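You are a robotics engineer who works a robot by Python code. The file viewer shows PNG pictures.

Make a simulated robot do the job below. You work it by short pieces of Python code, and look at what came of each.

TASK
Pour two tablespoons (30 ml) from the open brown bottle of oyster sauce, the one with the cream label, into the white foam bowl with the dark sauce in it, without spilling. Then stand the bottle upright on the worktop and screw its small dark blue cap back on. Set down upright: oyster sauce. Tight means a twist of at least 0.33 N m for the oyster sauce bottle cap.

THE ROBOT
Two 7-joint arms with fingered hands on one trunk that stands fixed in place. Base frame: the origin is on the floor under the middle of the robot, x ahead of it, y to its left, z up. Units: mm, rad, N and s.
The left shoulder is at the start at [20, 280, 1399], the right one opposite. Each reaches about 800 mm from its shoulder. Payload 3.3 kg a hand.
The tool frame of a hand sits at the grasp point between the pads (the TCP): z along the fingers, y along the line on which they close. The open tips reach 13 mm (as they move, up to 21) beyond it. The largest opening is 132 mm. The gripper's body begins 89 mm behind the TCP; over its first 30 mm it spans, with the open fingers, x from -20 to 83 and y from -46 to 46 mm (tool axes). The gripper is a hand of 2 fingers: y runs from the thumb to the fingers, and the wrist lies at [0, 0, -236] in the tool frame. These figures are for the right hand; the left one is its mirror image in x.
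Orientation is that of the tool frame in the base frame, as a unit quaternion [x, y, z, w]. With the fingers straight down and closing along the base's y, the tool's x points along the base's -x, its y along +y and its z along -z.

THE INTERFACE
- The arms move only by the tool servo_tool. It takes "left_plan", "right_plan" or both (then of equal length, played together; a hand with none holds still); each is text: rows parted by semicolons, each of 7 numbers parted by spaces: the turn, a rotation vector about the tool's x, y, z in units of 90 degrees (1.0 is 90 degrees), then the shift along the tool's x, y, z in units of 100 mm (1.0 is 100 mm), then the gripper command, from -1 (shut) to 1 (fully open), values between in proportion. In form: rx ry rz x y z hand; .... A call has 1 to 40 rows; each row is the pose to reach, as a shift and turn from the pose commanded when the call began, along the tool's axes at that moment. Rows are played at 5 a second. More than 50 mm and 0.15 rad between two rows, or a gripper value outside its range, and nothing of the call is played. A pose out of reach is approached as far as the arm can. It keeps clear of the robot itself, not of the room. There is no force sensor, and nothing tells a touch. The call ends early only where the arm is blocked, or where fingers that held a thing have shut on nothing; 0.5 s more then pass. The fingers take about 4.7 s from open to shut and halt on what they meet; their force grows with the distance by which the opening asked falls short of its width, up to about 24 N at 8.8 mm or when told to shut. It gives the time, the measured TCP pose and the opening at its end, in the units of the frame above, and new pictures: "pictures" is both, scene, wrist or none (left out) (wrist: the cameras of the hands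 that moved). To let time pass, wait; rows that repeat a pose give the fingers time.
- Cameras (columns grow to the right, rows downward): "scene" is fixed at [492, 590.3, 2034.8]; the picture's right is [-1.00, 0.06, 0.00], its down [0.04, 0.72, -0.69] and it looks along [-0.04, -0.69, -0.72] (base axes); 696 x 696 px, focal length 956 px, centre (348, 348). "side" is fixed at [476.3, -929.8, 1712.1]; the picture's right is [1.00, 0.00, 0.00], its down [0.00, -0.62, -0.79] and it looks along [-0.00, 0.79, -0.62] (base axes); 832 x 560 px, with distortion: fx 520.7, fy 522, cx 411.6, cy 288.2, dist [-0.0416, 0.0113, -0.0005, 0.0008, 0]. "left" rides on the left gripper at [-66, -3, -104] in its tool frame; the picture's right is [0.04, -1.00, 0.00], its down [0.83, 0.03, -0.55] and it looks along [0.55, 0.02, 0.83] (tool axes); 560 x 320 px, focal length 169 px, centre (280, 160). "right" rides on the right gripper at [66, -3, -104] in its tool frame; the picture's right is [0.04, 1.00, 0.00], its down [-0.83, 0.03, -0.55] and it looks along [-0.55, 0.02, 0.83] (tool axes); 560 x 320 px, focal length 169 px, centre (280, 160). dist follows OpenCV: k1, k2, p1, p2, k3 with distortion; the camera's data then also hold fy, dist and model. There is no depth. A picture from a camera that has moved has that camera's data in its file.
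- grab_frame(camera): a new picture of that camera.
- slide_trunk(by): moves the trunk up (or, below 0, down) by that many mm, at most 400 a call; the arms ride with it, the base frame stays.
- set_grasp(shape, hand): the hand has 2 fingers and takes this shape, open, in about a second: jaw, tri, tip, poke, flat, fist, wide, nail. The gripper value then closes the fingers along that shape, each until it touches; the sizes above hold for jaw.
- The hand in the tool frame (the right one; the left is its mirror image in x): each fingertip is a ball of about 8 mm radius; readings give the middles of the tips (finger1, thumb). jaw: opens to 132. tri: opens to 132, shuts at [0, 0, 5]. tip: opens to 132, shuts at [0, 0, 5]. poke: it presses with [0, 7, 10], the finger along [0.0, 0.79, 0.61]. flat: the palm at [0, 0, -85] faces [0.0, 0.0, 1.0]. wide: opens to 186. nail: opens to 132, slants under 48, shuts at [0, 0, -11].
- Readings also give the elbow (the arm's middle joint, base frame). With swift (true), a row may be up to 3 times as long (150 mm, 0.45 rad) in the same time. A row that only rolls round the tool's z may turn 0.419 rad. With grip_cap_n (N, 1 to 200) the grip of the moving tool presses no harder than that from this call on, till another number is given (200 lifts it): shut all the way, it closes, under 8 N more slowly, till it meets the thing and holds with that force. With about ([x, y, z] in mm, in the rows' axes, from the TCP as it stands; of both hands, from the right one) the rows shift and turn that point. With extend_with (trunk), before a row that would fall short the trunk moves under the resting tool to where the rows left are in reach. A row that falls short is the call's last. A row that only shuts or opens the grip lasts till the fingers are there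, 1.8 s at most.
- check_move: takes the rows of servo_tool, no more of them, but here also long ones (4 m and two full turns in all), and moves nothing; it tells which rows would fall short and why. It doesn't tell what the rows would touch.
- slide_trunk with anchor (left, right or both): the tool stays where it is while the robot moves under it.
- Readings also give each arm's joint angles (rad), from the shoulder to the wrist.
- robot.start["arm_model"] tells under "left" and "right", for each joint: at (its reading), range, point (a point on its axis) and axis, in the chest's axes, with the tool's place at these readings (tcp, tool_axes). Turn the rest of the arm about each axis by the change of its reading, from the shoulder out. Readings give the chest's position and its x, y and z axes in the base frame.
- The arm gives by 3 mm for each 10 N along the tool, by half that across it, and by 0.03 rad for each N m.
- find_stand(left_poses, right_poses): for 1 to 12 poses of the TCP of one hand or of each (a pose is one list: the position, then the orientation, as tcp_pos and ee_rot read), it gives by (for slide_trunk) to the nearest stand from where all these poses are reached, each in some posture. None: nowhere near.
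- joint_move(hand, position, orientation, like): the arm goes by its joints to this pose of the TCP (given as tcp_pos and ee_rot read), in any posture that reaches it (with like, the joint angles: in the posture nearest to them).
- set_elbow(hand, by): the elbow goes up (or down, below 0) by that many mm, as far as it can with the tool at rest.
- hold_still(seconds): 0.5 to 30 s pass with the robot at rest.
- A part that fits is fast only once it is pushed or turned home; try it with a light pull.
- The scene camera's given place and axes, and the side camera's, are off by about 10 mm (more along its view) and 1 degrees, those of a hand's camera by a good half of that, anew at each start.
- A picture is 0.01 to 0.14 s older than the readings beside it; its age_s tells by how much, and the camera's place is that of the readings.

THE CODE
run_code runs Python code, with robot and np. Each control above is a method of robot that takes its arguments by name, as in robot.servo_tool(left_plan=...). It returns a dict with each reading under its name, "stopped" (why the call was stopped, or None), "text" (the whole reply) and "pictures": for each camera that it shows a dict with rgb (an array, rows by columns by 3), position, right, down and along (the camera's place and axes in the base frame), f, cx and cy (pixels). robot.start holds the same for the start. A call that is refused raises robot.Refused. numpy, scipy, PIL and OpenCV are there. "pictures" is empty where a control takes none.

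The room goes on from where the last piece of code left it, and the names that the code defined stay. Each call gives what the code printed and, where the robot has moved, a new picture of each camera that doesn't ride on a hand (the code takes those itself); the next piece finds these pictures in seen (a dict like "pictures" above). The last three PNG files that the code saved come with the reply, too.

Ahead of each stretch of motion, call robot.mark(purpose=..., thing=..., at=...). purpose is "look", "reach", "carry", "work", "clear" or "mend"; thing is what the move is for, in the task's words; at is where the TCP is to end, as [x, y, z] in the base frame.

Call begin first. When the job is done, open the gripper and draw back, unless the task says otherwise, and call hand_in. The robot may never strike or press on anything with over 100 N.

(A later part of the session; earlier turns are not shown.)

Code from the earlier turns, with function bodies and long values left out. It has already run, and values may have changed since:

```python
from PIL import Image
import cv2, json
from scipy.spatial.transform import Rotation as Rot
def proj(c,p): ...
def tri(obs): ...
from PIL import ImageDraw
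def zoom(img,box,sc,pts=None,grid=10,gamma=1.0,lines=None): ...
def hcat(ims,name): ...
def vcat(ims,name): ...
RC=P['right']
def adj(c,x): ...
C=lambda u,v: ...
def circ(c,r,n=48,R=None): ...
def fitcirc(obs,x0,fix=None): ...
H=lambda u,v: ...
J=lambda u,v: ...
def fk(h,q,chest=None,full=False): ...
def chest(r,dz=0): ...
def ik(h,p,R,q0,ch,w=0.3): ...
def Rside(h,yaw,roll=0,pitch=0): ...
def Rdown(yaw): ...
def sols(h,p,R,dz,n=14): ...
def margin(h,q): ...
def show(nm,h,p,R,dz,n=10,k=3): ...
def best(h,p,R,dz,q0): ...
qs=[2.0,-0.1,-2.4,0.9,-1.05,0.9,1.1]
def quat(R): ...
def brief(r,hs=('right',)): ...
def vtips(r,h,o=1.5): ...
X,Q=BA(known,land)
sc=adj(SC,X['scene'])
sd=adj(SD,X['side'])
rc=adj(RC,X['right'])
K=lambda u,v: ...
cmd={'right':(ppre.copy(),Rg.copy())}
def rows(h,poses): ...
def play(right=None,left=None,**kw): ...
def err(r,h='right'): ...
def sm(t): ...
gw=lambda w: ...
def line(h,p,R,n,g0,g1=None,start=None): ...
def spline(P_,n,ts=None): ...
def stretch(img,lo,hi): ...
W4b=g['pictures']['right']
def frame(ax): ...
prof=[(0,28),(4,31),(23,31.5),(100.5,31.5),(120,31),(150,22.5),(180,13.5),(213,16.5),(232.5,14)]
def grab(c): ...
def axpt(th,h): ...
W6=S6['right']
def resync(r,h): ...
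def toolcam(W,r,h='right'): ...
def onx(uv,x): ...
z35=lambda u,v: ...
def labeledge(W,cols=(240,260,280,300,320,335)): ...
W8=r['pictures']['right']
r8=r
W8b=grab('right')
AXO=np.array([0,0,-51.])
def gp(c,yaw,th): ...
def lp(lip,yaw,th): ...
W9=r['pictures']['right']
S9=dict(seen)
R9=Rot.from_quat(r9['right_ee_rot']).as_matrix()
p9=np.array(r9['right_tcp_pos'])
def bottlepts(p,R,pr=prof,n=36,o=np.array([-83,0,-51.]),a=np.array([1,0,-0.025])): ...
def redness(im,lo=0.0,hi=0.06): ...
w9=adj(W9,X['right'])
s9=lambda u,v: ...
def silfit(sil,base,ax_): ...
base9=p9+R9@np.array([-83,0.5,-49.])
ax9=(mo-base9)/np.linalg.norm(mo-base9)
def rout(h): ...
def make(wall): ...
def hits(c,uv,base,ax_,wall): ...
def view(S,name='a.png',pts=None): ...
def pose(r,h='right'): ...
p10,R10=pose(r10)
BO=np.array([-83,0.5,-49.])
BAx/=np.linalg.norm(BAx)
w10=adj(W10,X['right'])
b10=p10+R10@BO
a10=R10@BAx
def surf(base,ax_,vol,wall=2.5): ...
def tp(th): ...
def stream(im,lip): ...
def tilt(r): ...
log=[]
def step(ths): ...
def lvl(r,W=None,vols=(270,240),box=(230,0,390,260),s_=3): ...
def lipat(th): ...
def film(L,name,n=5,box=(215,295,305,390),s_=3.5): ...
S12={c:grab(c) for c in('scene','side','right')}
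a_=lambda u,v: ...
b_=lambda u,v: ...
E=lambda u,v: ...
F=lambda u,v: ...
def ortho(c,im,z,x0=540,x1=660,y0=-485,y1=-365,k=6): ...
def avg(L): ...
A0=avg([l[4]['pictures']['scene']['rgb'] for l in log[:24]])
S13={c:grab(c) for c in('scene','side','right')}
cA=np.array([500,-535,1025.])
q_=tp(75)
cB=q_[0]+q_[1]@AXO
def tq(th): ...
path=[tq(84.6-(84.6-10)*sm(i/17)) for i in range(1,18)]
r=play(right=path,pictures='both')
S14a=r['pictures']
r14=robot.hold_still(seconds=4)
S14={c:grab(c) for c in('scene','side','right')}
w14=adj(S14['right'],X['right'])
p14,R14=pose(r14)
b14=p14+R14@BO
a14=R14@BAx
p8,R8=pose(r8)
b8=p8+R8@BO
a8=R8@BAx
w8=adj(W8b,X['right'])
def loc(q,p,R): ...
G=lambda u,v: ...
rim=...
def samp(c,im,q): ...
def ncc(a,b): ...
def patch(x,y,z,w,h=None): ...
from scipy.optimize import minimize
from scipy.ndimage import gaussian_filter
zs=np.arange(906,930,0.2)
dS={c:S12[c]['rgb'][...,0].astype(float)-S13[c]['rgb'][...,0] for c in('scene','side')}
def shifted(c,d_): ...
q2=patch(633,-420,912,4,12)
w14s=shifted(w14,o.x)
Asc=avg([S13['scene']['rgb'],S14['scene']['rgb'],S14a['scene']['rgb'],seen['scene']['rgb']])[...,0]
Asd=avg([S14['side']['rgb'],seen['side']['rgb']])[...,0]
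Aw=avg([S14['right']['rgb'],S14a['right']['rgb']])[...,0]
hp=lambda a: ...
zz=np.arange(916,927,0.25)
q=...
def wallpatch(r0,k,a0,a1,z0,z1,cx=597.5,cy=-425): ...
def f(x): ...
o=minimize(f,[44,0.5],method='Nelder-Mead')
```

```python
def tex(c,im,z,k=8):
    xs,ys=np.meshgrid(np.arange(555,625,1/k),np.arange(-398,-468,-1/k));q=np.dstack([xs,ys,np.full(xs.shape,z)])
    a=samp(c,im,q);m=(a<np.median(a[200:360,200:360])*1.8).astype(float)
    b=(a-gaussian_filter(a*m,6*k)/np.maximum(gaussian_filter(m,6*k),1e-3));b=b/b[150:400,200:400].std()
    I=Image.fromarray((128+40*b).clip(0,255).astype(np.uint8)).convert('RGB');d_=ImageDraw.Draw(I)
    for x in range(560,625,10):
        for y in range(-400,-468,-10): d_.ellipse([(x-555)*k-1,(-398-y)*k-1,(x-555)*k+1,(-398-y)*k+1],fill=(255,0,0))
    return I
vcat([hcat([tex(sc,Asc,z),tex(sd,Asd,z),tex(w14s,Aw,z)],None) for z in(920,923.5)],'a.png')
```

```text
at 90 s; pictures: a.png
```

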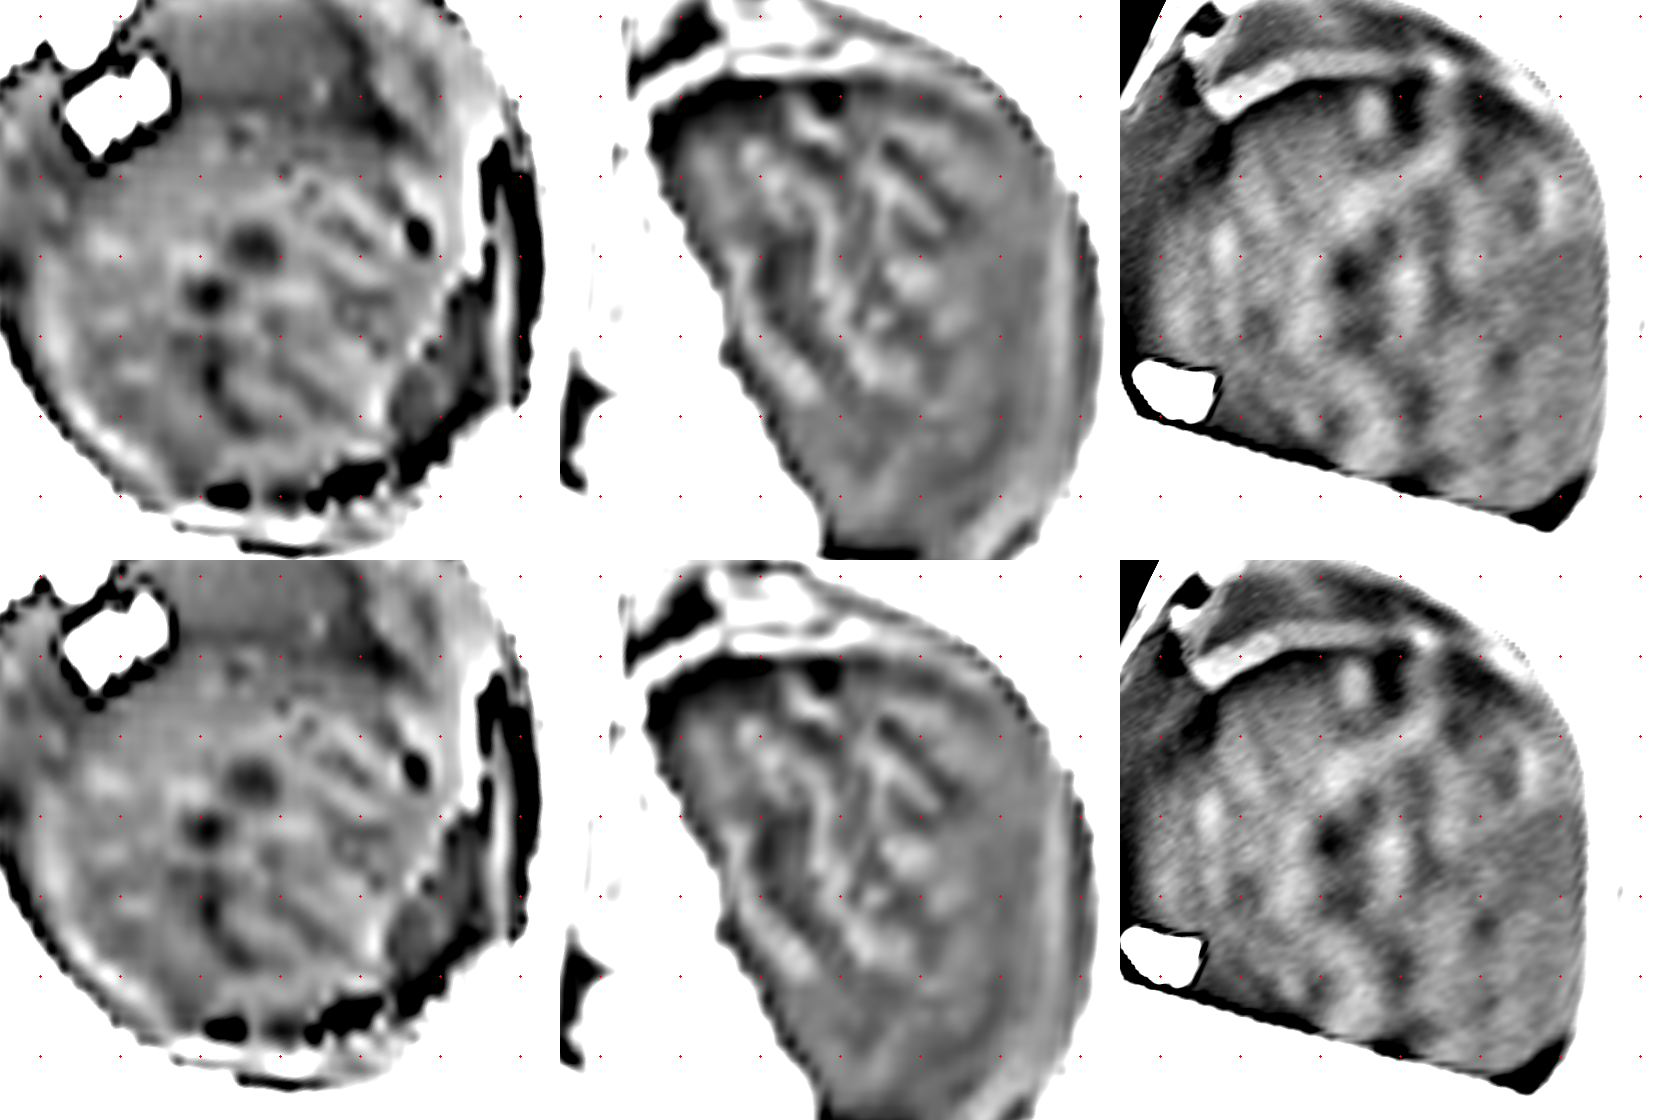

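```python
Ws=[grab('right')['rgb'] for i in range(16)];Ss=[grab('side')['rgb'] for i in range(8)]
Aw3=avg(Ws);As3=avg(Ss);print(np.abs(Ws[0].astype(float)-Ws[1]).mean())
def red2(im,lo,hi):
    l=(np.asarray(im)/255.)**2.2;x=l[...,0]-1.75*l[...,1]+0.7*l[...,2];x=gaussian_filter(x,0.7);return np.repeat((((x-lo)/(hi-lo))*255).clip(0,255)[...,None],3,2)
rings=[proj(w14,circ(b14+h*a14,r_,90,frame(a14))) for h,r_ in((105,31),(95,28.5))]
rings8=[proj(w8,circ(b8+h*a8,r_,90,frame(a8))) for h,r_ in((105,31),(113.5,28.5))]
box=(205,100,385,230)
vcat([hcat([zoom(red2(Aw3,0.012,0.04),box,5),zoom(red2(Aw3,0.012,0.04),box,5,lines=rings)],None),hcat([zoom(red2(avg([W8['rgb'],W8b['rgb']]),0.012,0.06),box,5,lines=rings8),zoom(red2(S13['right']['rgb'],0.005,0.06),box,5,lines=rings)],None)],'a.png')
hcat([zoom(stretch(As3,10,110),(410,425,466,525),9,None,10),zoom(red2(As3,0.005,0.04),(410,425,466,525),9,None,10),zoom(red2(As3,0.005,0.04),(410,425,466,525),9,None,10,lines=[proj(sd,circ(b14+h*a14,r_,90,frame(a14))) for h,r_ in((105,31),)])],'b.png')
```

```text
4.410922619047619
at 102 s; pictures: a.png, b.png
```

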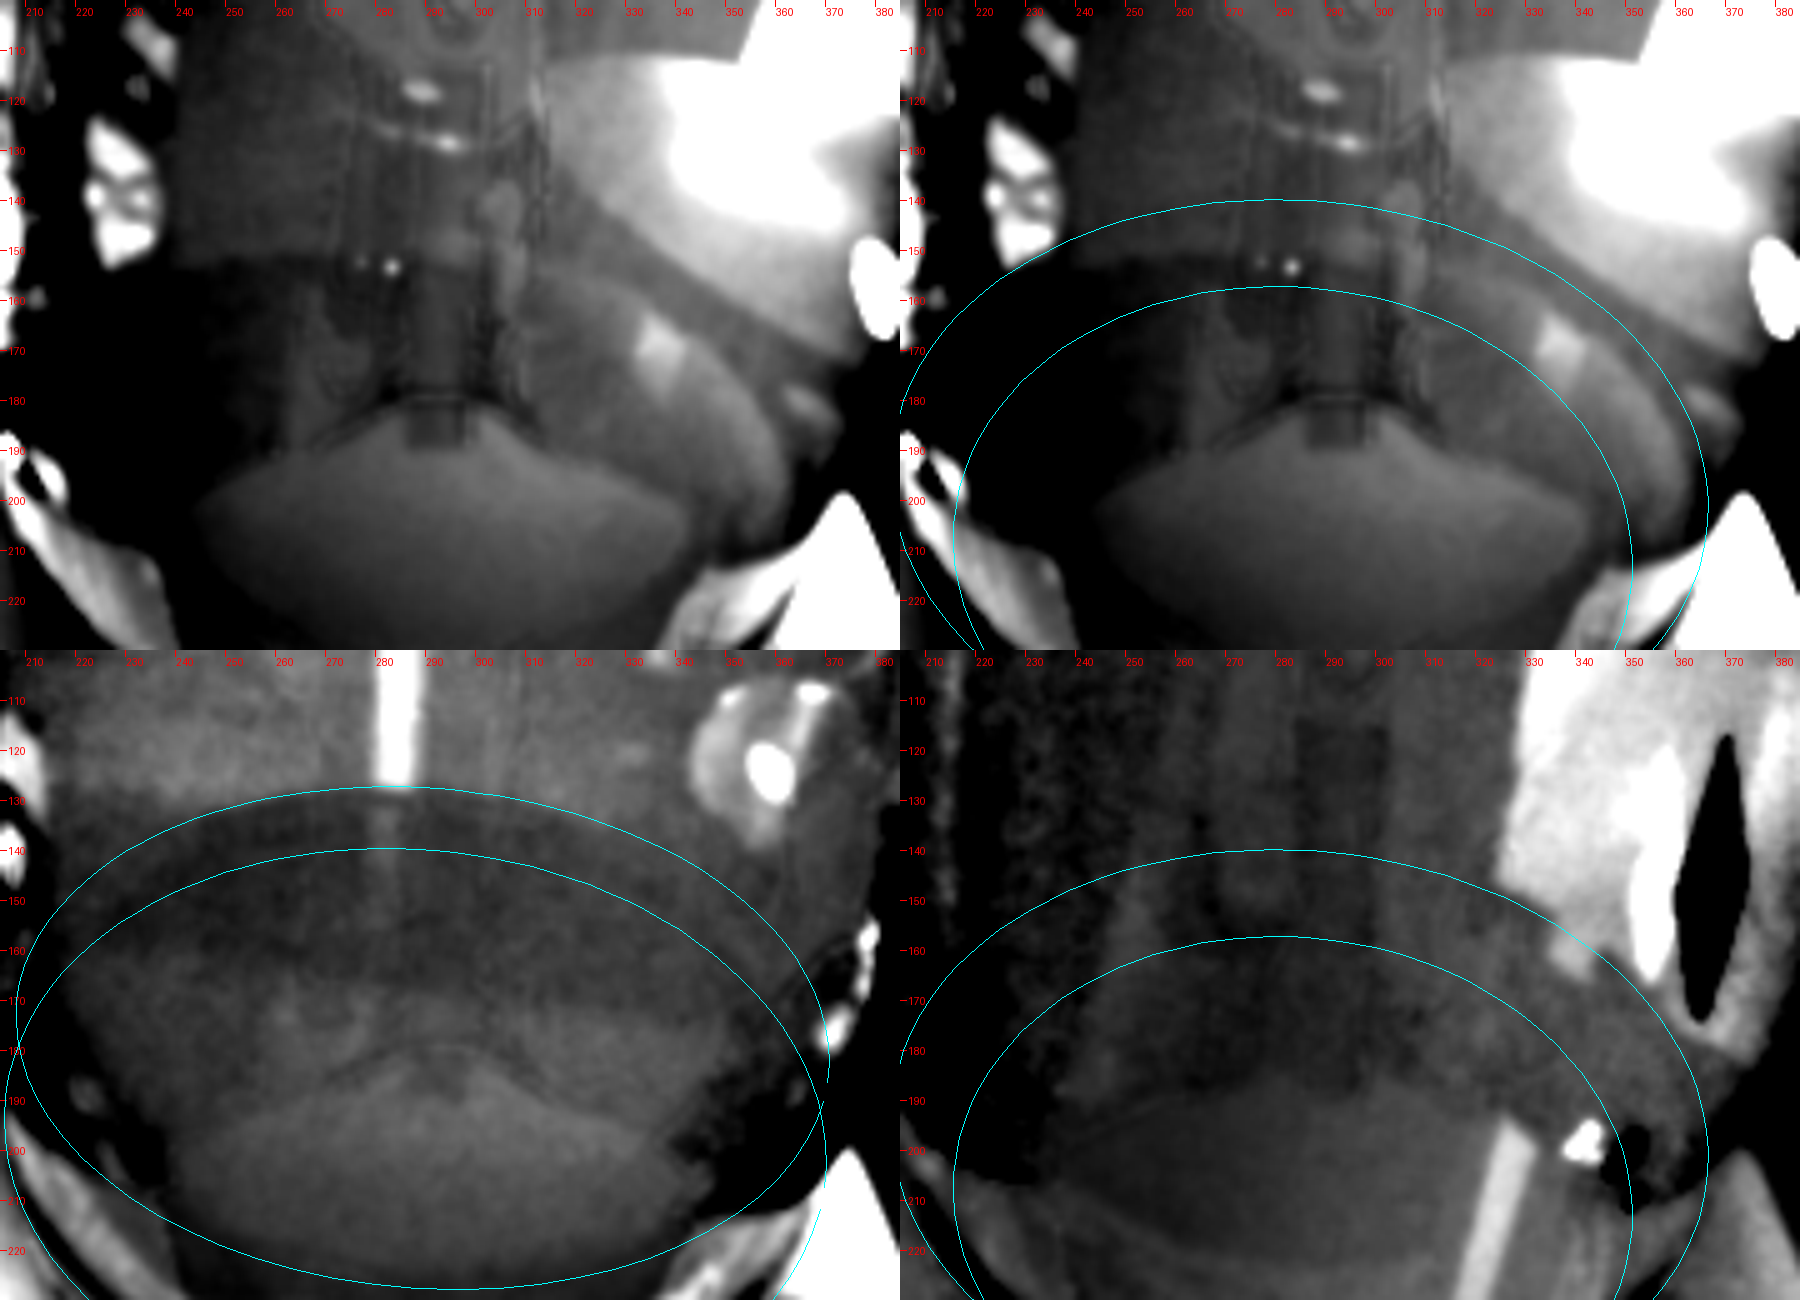

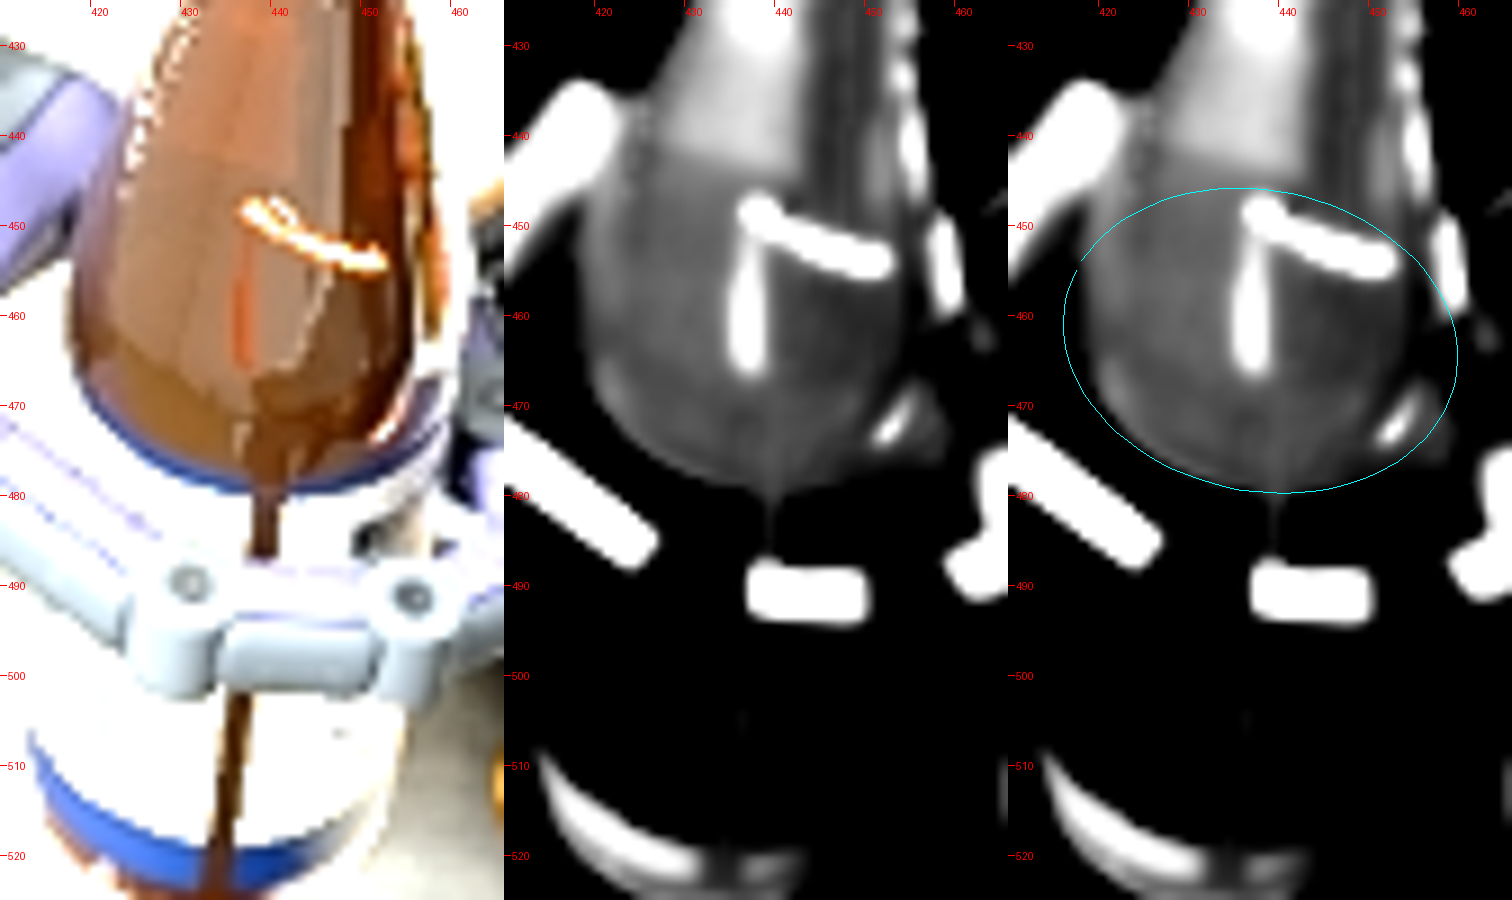

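```python
for p in ([497,-130],[497,-145],[500,-160]):
    print(p,'screw',best('right',p+[1150],Rdown(0),-50,qs))
    print('   set',best('right',np.r_[p,993]+51*Rside('right',10)[:,2],Rside('right',10),-50,r14['right_joint angles']))
    for yaw,pt,roll,h in ((-45,0,0,70),(-48,15,180,92),(-48,22,180,92)):
        R=Rot.from_euler('z',yaw,degrees=True).as_matrix()@Rot.from_euler('y',pt,degrees=True).as_matrix()@Rside('left',0,roll)
        print('   hold',yaw,pt,roll,best('left',np.r_[p,910+h]+50*R[:,2],R,-50,[0.6,-0.1,-1.4,0.8,0.3,0,2.4-np.radians(roll)]))
print('cap',best('right',[518,-279,925],Rdown(0),-50,[1.5,.1,-2.3,.6,-1.1,.5,.6]))
```

```text
[497, -130] screw (array([ 2.01, -0.18, -2.39,  0.81, -1.19,  0.92,  0.98]), 0.0, 0.17)
   set (array([ 0.32,  0.19, -1.05,  1.23,  0.77, -0.03,  2.06]), 0.0, 0.59)
   hold -45 0 0 (array([ 0.63, -0.4 , -0.77,  0.33,  0.05,  0.5 ,  1.78]), 14.0, 0.0)
   hold -48 15 180 (array([ 0.84, -0.19, -1.56,  0.74,  0.24, -0.09, -0.57]), 0.0, 0.22)
   hold -48 22 180 (array([ 0.91, -0.16, -1.58,  0.82,  0.1 , -0.22, -0.49]), 0.0, 0.24)
[497, -145] screw (array([ 2.02, -0.12, -2.37,  0.86, -1.2 ,  0.88,  0.97]), 0.0, 0.2)
   set (array([ 0.3 ,  0.22, -1.01,  1.26,  0.74, -0.02,  2.06]), 0.0, 0.62)
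   hold -45 0 0 (array([ 0.61, -0.4 , -0.84,  0.38,  0.1 ,  0.45,  1.84]), 22.1, 0.0)
   hold -48 15 180 (array([ 0.83, -0.27, -1.54,  0.62,  0.23, -0.04, -0.59]), 0.0, 0.14)
   hold -48 22 180 (array([ 0.91, -0.23, -1.58,  0.72,  0.09, -0.19, -0.49]), 0.0, 0.17)
[500, -160] screw (array([ 2.02, -0.09, -2.37,  0.86, -1.2 ,  0.87,  0.93]), 0.0, 0.2)
   set (array([ 0.29,  0.25, -0.99,  1.28,  0.71, -0.01,  2.07]), 0.0, 0.66)
   hold -45 0 0 (array([ 0.62, -0.4 , -0.92,  0.41,  0.15,  0.39,  1.91]), 32.1, 0.0)
   hold -48 15 180 (array([ 0.8 , -0.4 , -1.34,  0.41,  0.16,  0.08, -0.77]), 0.0, 0.0)
   hold -48 22 180 (array([ 0.91, -0.33, -1.57,  0.55,  0.09, -0.12, -0.48]), 0.0, 0.07)
cap (array([ 1.42,  0.04, -2.42,  0.41, -0.98,  0.67,  0.65]), 0.0, 0.15)
at 102 s; pictures: none, as the robot has not moved
```

```python
Rfix=Rot.align_vectors([[1,0,0]],[BAx])[0].as_matrix()   # turns the bottle's axis onto tool x
def bp(base,yaw,th,k=1.0):
    R=Rside('right',yaw,-th)@Rot.from_rotvec(k*Rot.from_matrix(Rfix).as_rotvec()).as_matrix();return (np.array(base)-R@BO,R,-1)
e_=err(r14);print(e_)
p0,R0=cmd['right'];b0=p0+R0@BO
tgt=np.array([497,-135,909.7])-e_[0]*[1,1,0.3]
wp=[np.r_[b0,-30,10,0],[492,-430,975,-18,2,0.4],[494,-270,968,0,0,0.9],np.r_[tgt+[0,-8,28],10,0,1],np.r_[tgt+[0,0,8],10,0,1],np.r_[tgt,10,0,1]]
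path=[bp(v[:3],*v[3:]) for v in spline(wp,24,[0,0.2,0.48,0.78,0.91,1])]
robot.mark(purpose='carry',thing='oyster sauce bottle',at=path[-1][0].tolist())
r=play(right=path,pictures='wrist');brief(r);print(err(r));r15=r
p,R=pose(r);print(p+R@BO,R@BAx,labeledge(r['pictures']['right']))
S15={c:grab(c) for c in('scene','side')}
pts=np.concatenate([circ([497,-135,910+h],r_,36) for h,r_ in prof])
hcat([zoom(S15['scene']['rgb'],(265,390,400,560),5,proj(sc,pts),10,0.8),zoom(S15['side']['rgb'],(375,245,470,370),7,proj(sd,pts),10,0.8)],'a.png')
hcat([zoom(r['pictures']['right']['rgb'],(180,0,420,320),3,None,20,0.7),zoom(red2(r['pictures']['right']['rgb'],0.01,0.07),(205,100,385,230),5)],'b.png')
```

```text
(array([-1.3, -3.4,  0.7]), array([0.03, 0.1 , 0.12]))
t 107.5 stopped None chest [4.4, 0.1, 1348.5]
  right [548.4, -124.9, 991.5] [0.715, 0.056, 0.693, -0.067] w 10.1 [[0.2, 2.3, -0.5], [0.0, -9.3, 2.0]] q [0.119, 0.033, -0.56, 1.358, 0.375, 0.063, 1.721] el [77.0, -274.3, 1061.0]
(array([-0.7, -1.4,  0.5]), array([ 0.08,  0.04, -0.02]))
[ 497.57 -132.84  909.99] [ 0. -0.  1.] [247.95, 256.5, 260.39, 260.63, 256.79, 250.08]
at 108 s; pictures: scene, side, a.png, b.png
```

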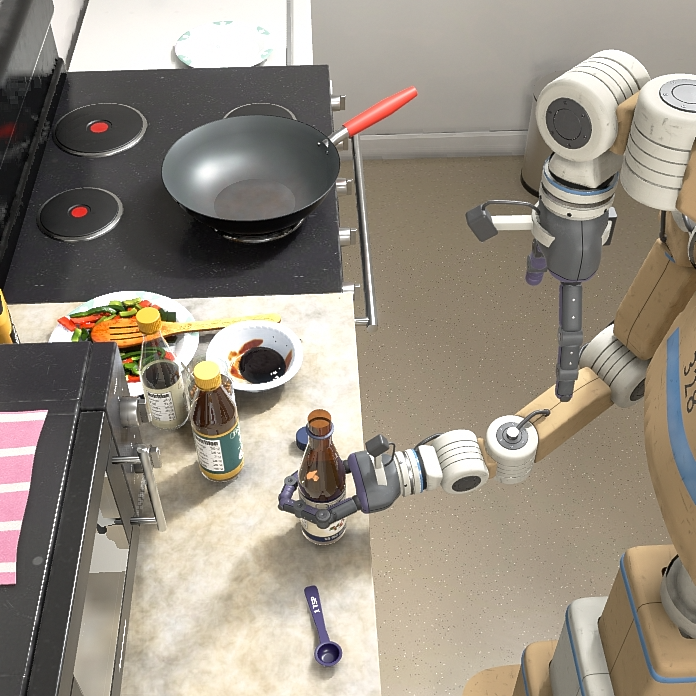

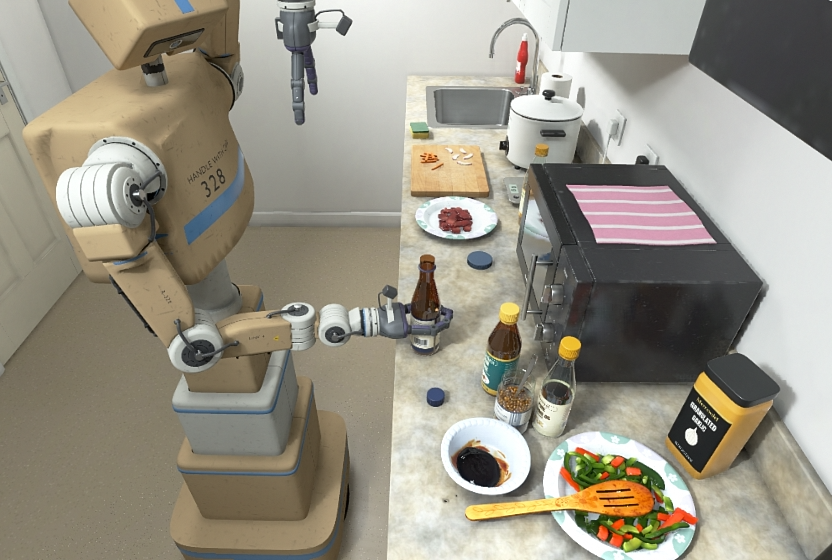

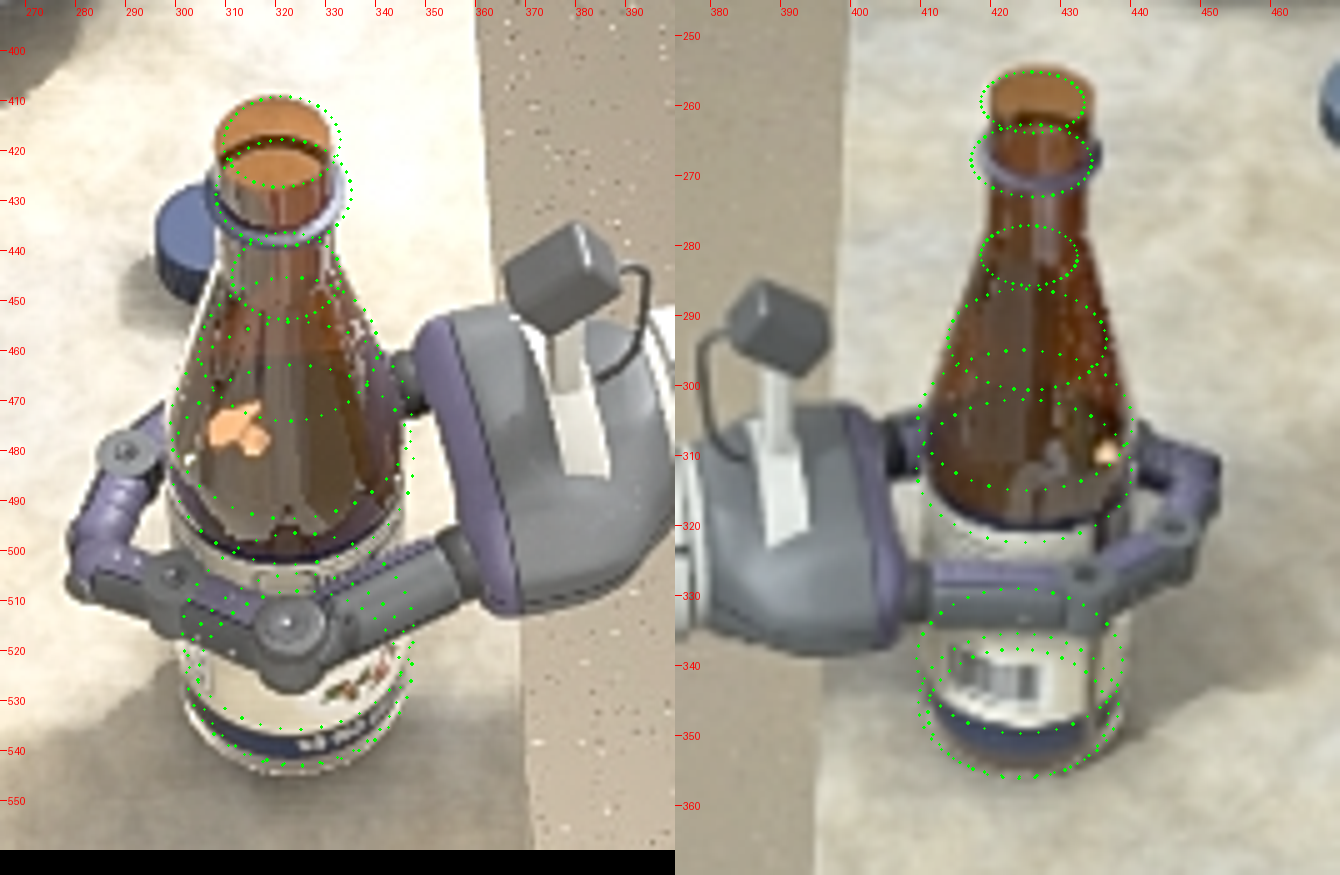

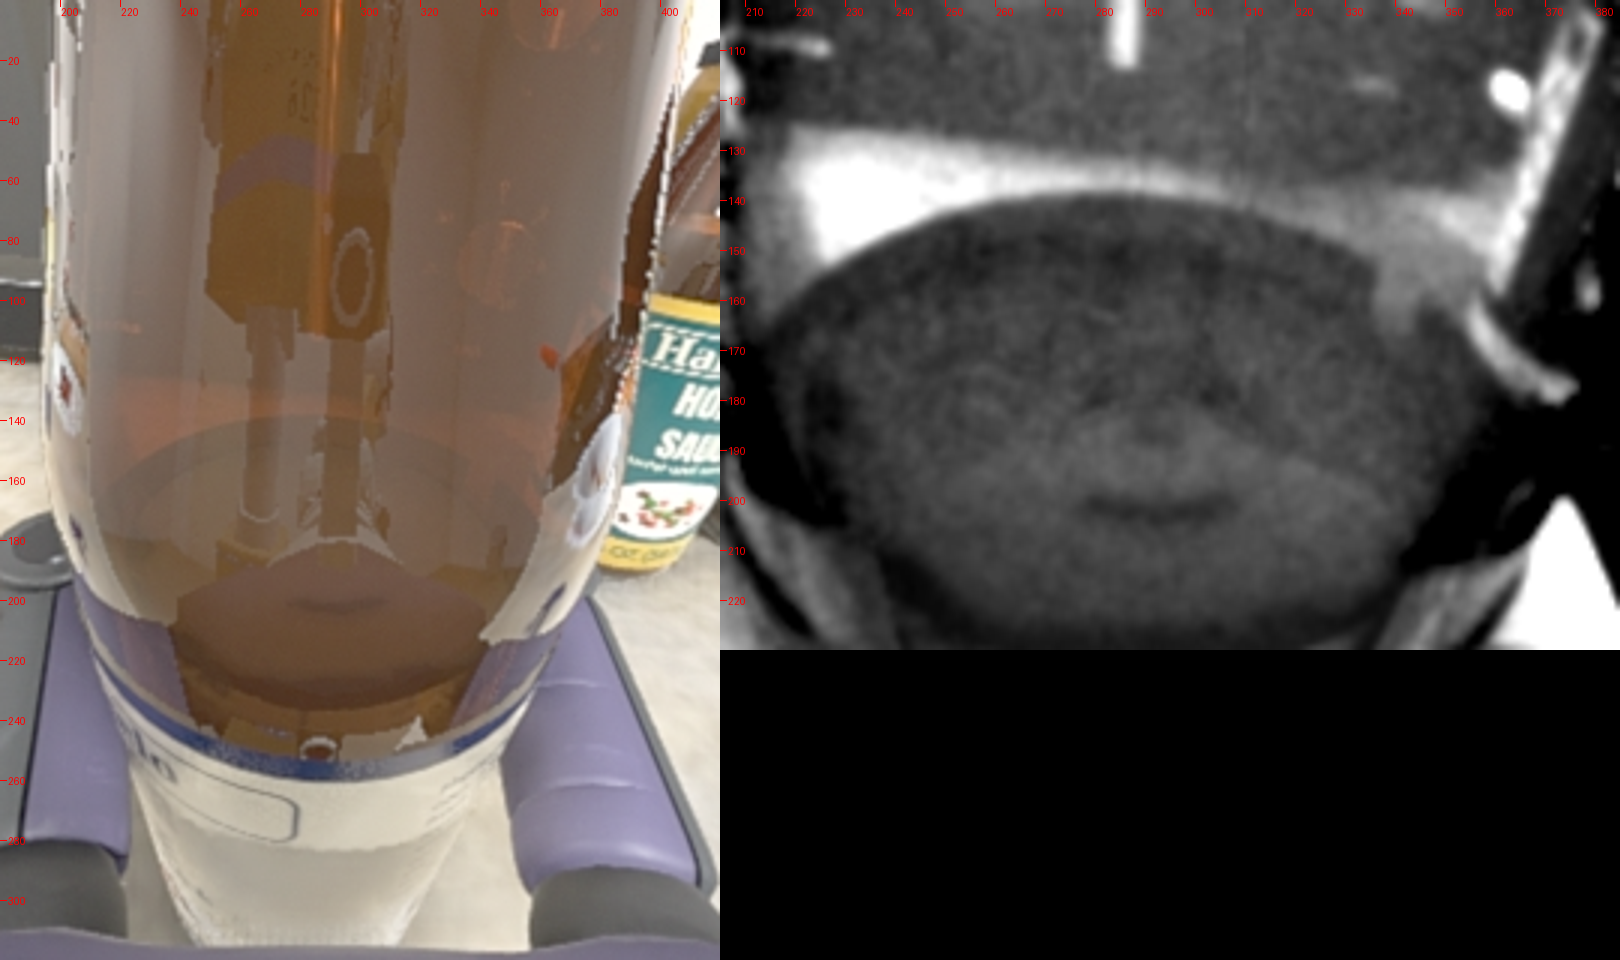

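```python
Wl=[grab('right') for i in range(10)];Aw4=avg([W['rgb'] for W in Wl]);w15=adj(Wl[0],X['right'])
p15,R15=pose(r15);b15=p15+R15@BO;a15=R15@BAx
rings=[proj(w15,circ(b15+h*a15,28.5,90)) for h in(113.5,101,95)]
box=(205,110,385,250)
vcat([hcat([zoom(red2(Aw4,0.015,0.04),box,5),zoom(red2(Aw4,0.015,0.04),box,5,lines=rings)],None),hcat([zoom(stretch(Aw4,30,100),box,5),zoom(stretch(avg([W8['rgb'],W8b['rgb']]),30,110),box,5)],None)],'a.png')
```

```text
at 108 s; pictures: a.png
```

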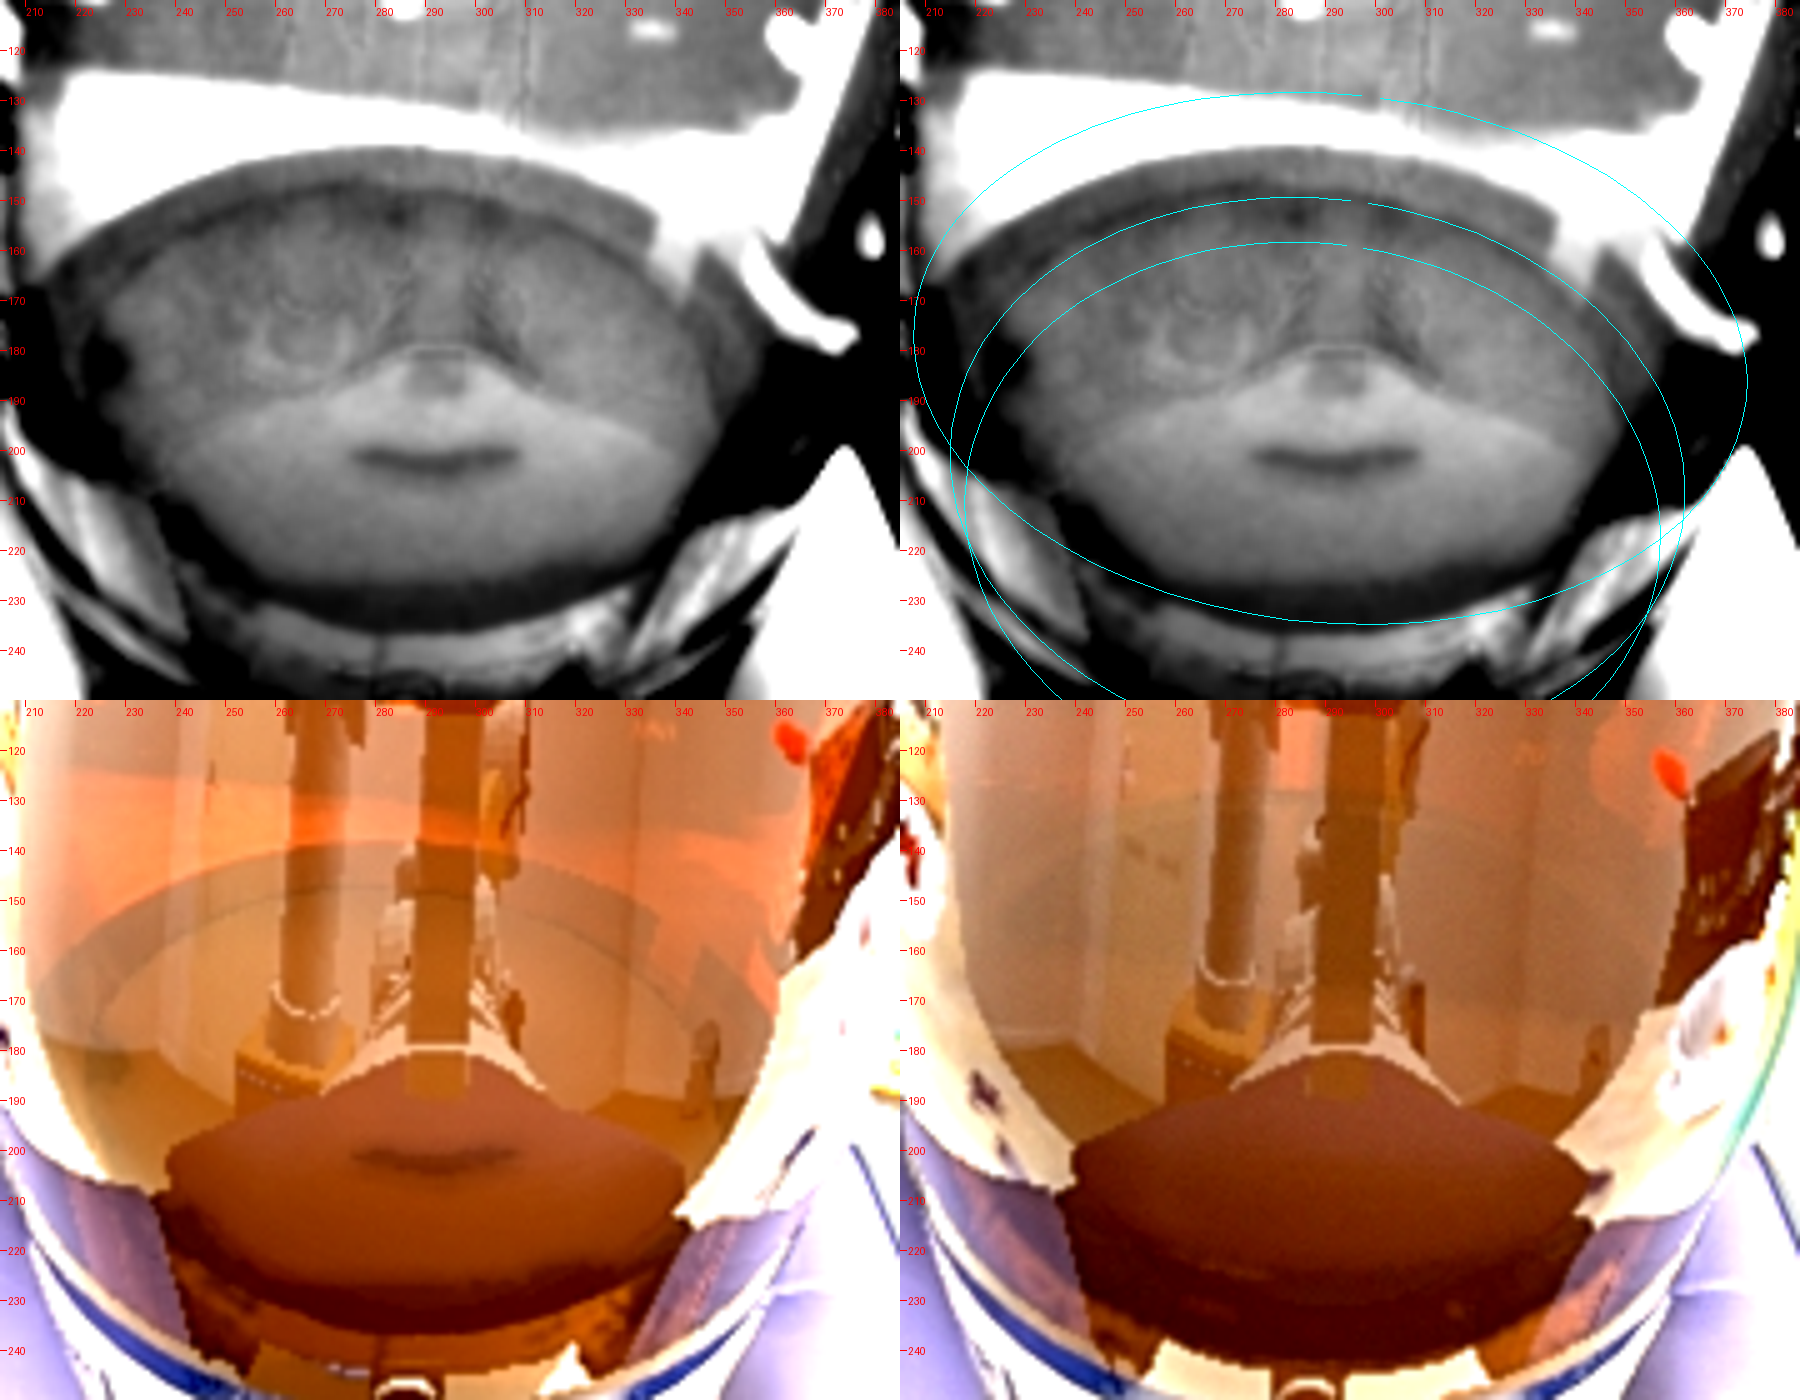

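```python
hcat([zoom(stretch(Aw3,30,200),(350,0,420,220),5),zoom(red2(Aw3,0.0,0.08),(350,0,420,220),5),zoom(stretch(Aw4,30,220),(180,0,250,220),5),zoom(red2(Aw4,0.0,0.1),(180,0,250,220),5),zoom(stretch(log[-5][4]['pictures']['right']['rgb'],30,200),(350,0,420,220),5)],'a.png')
zoom(red2(Aw4,0.016,0.036),(205,130,375,215),10).save('b.png')
hcat([zoom(red2(W6['rgb'],0.0,0.05),(225,195,335,305),8),zoom(stretch(W6['rgb'],10,130),(225,195,335,305),8)],'c.png')
```

```text
at 108 s; pictures: a.png, b.png, c.png
```

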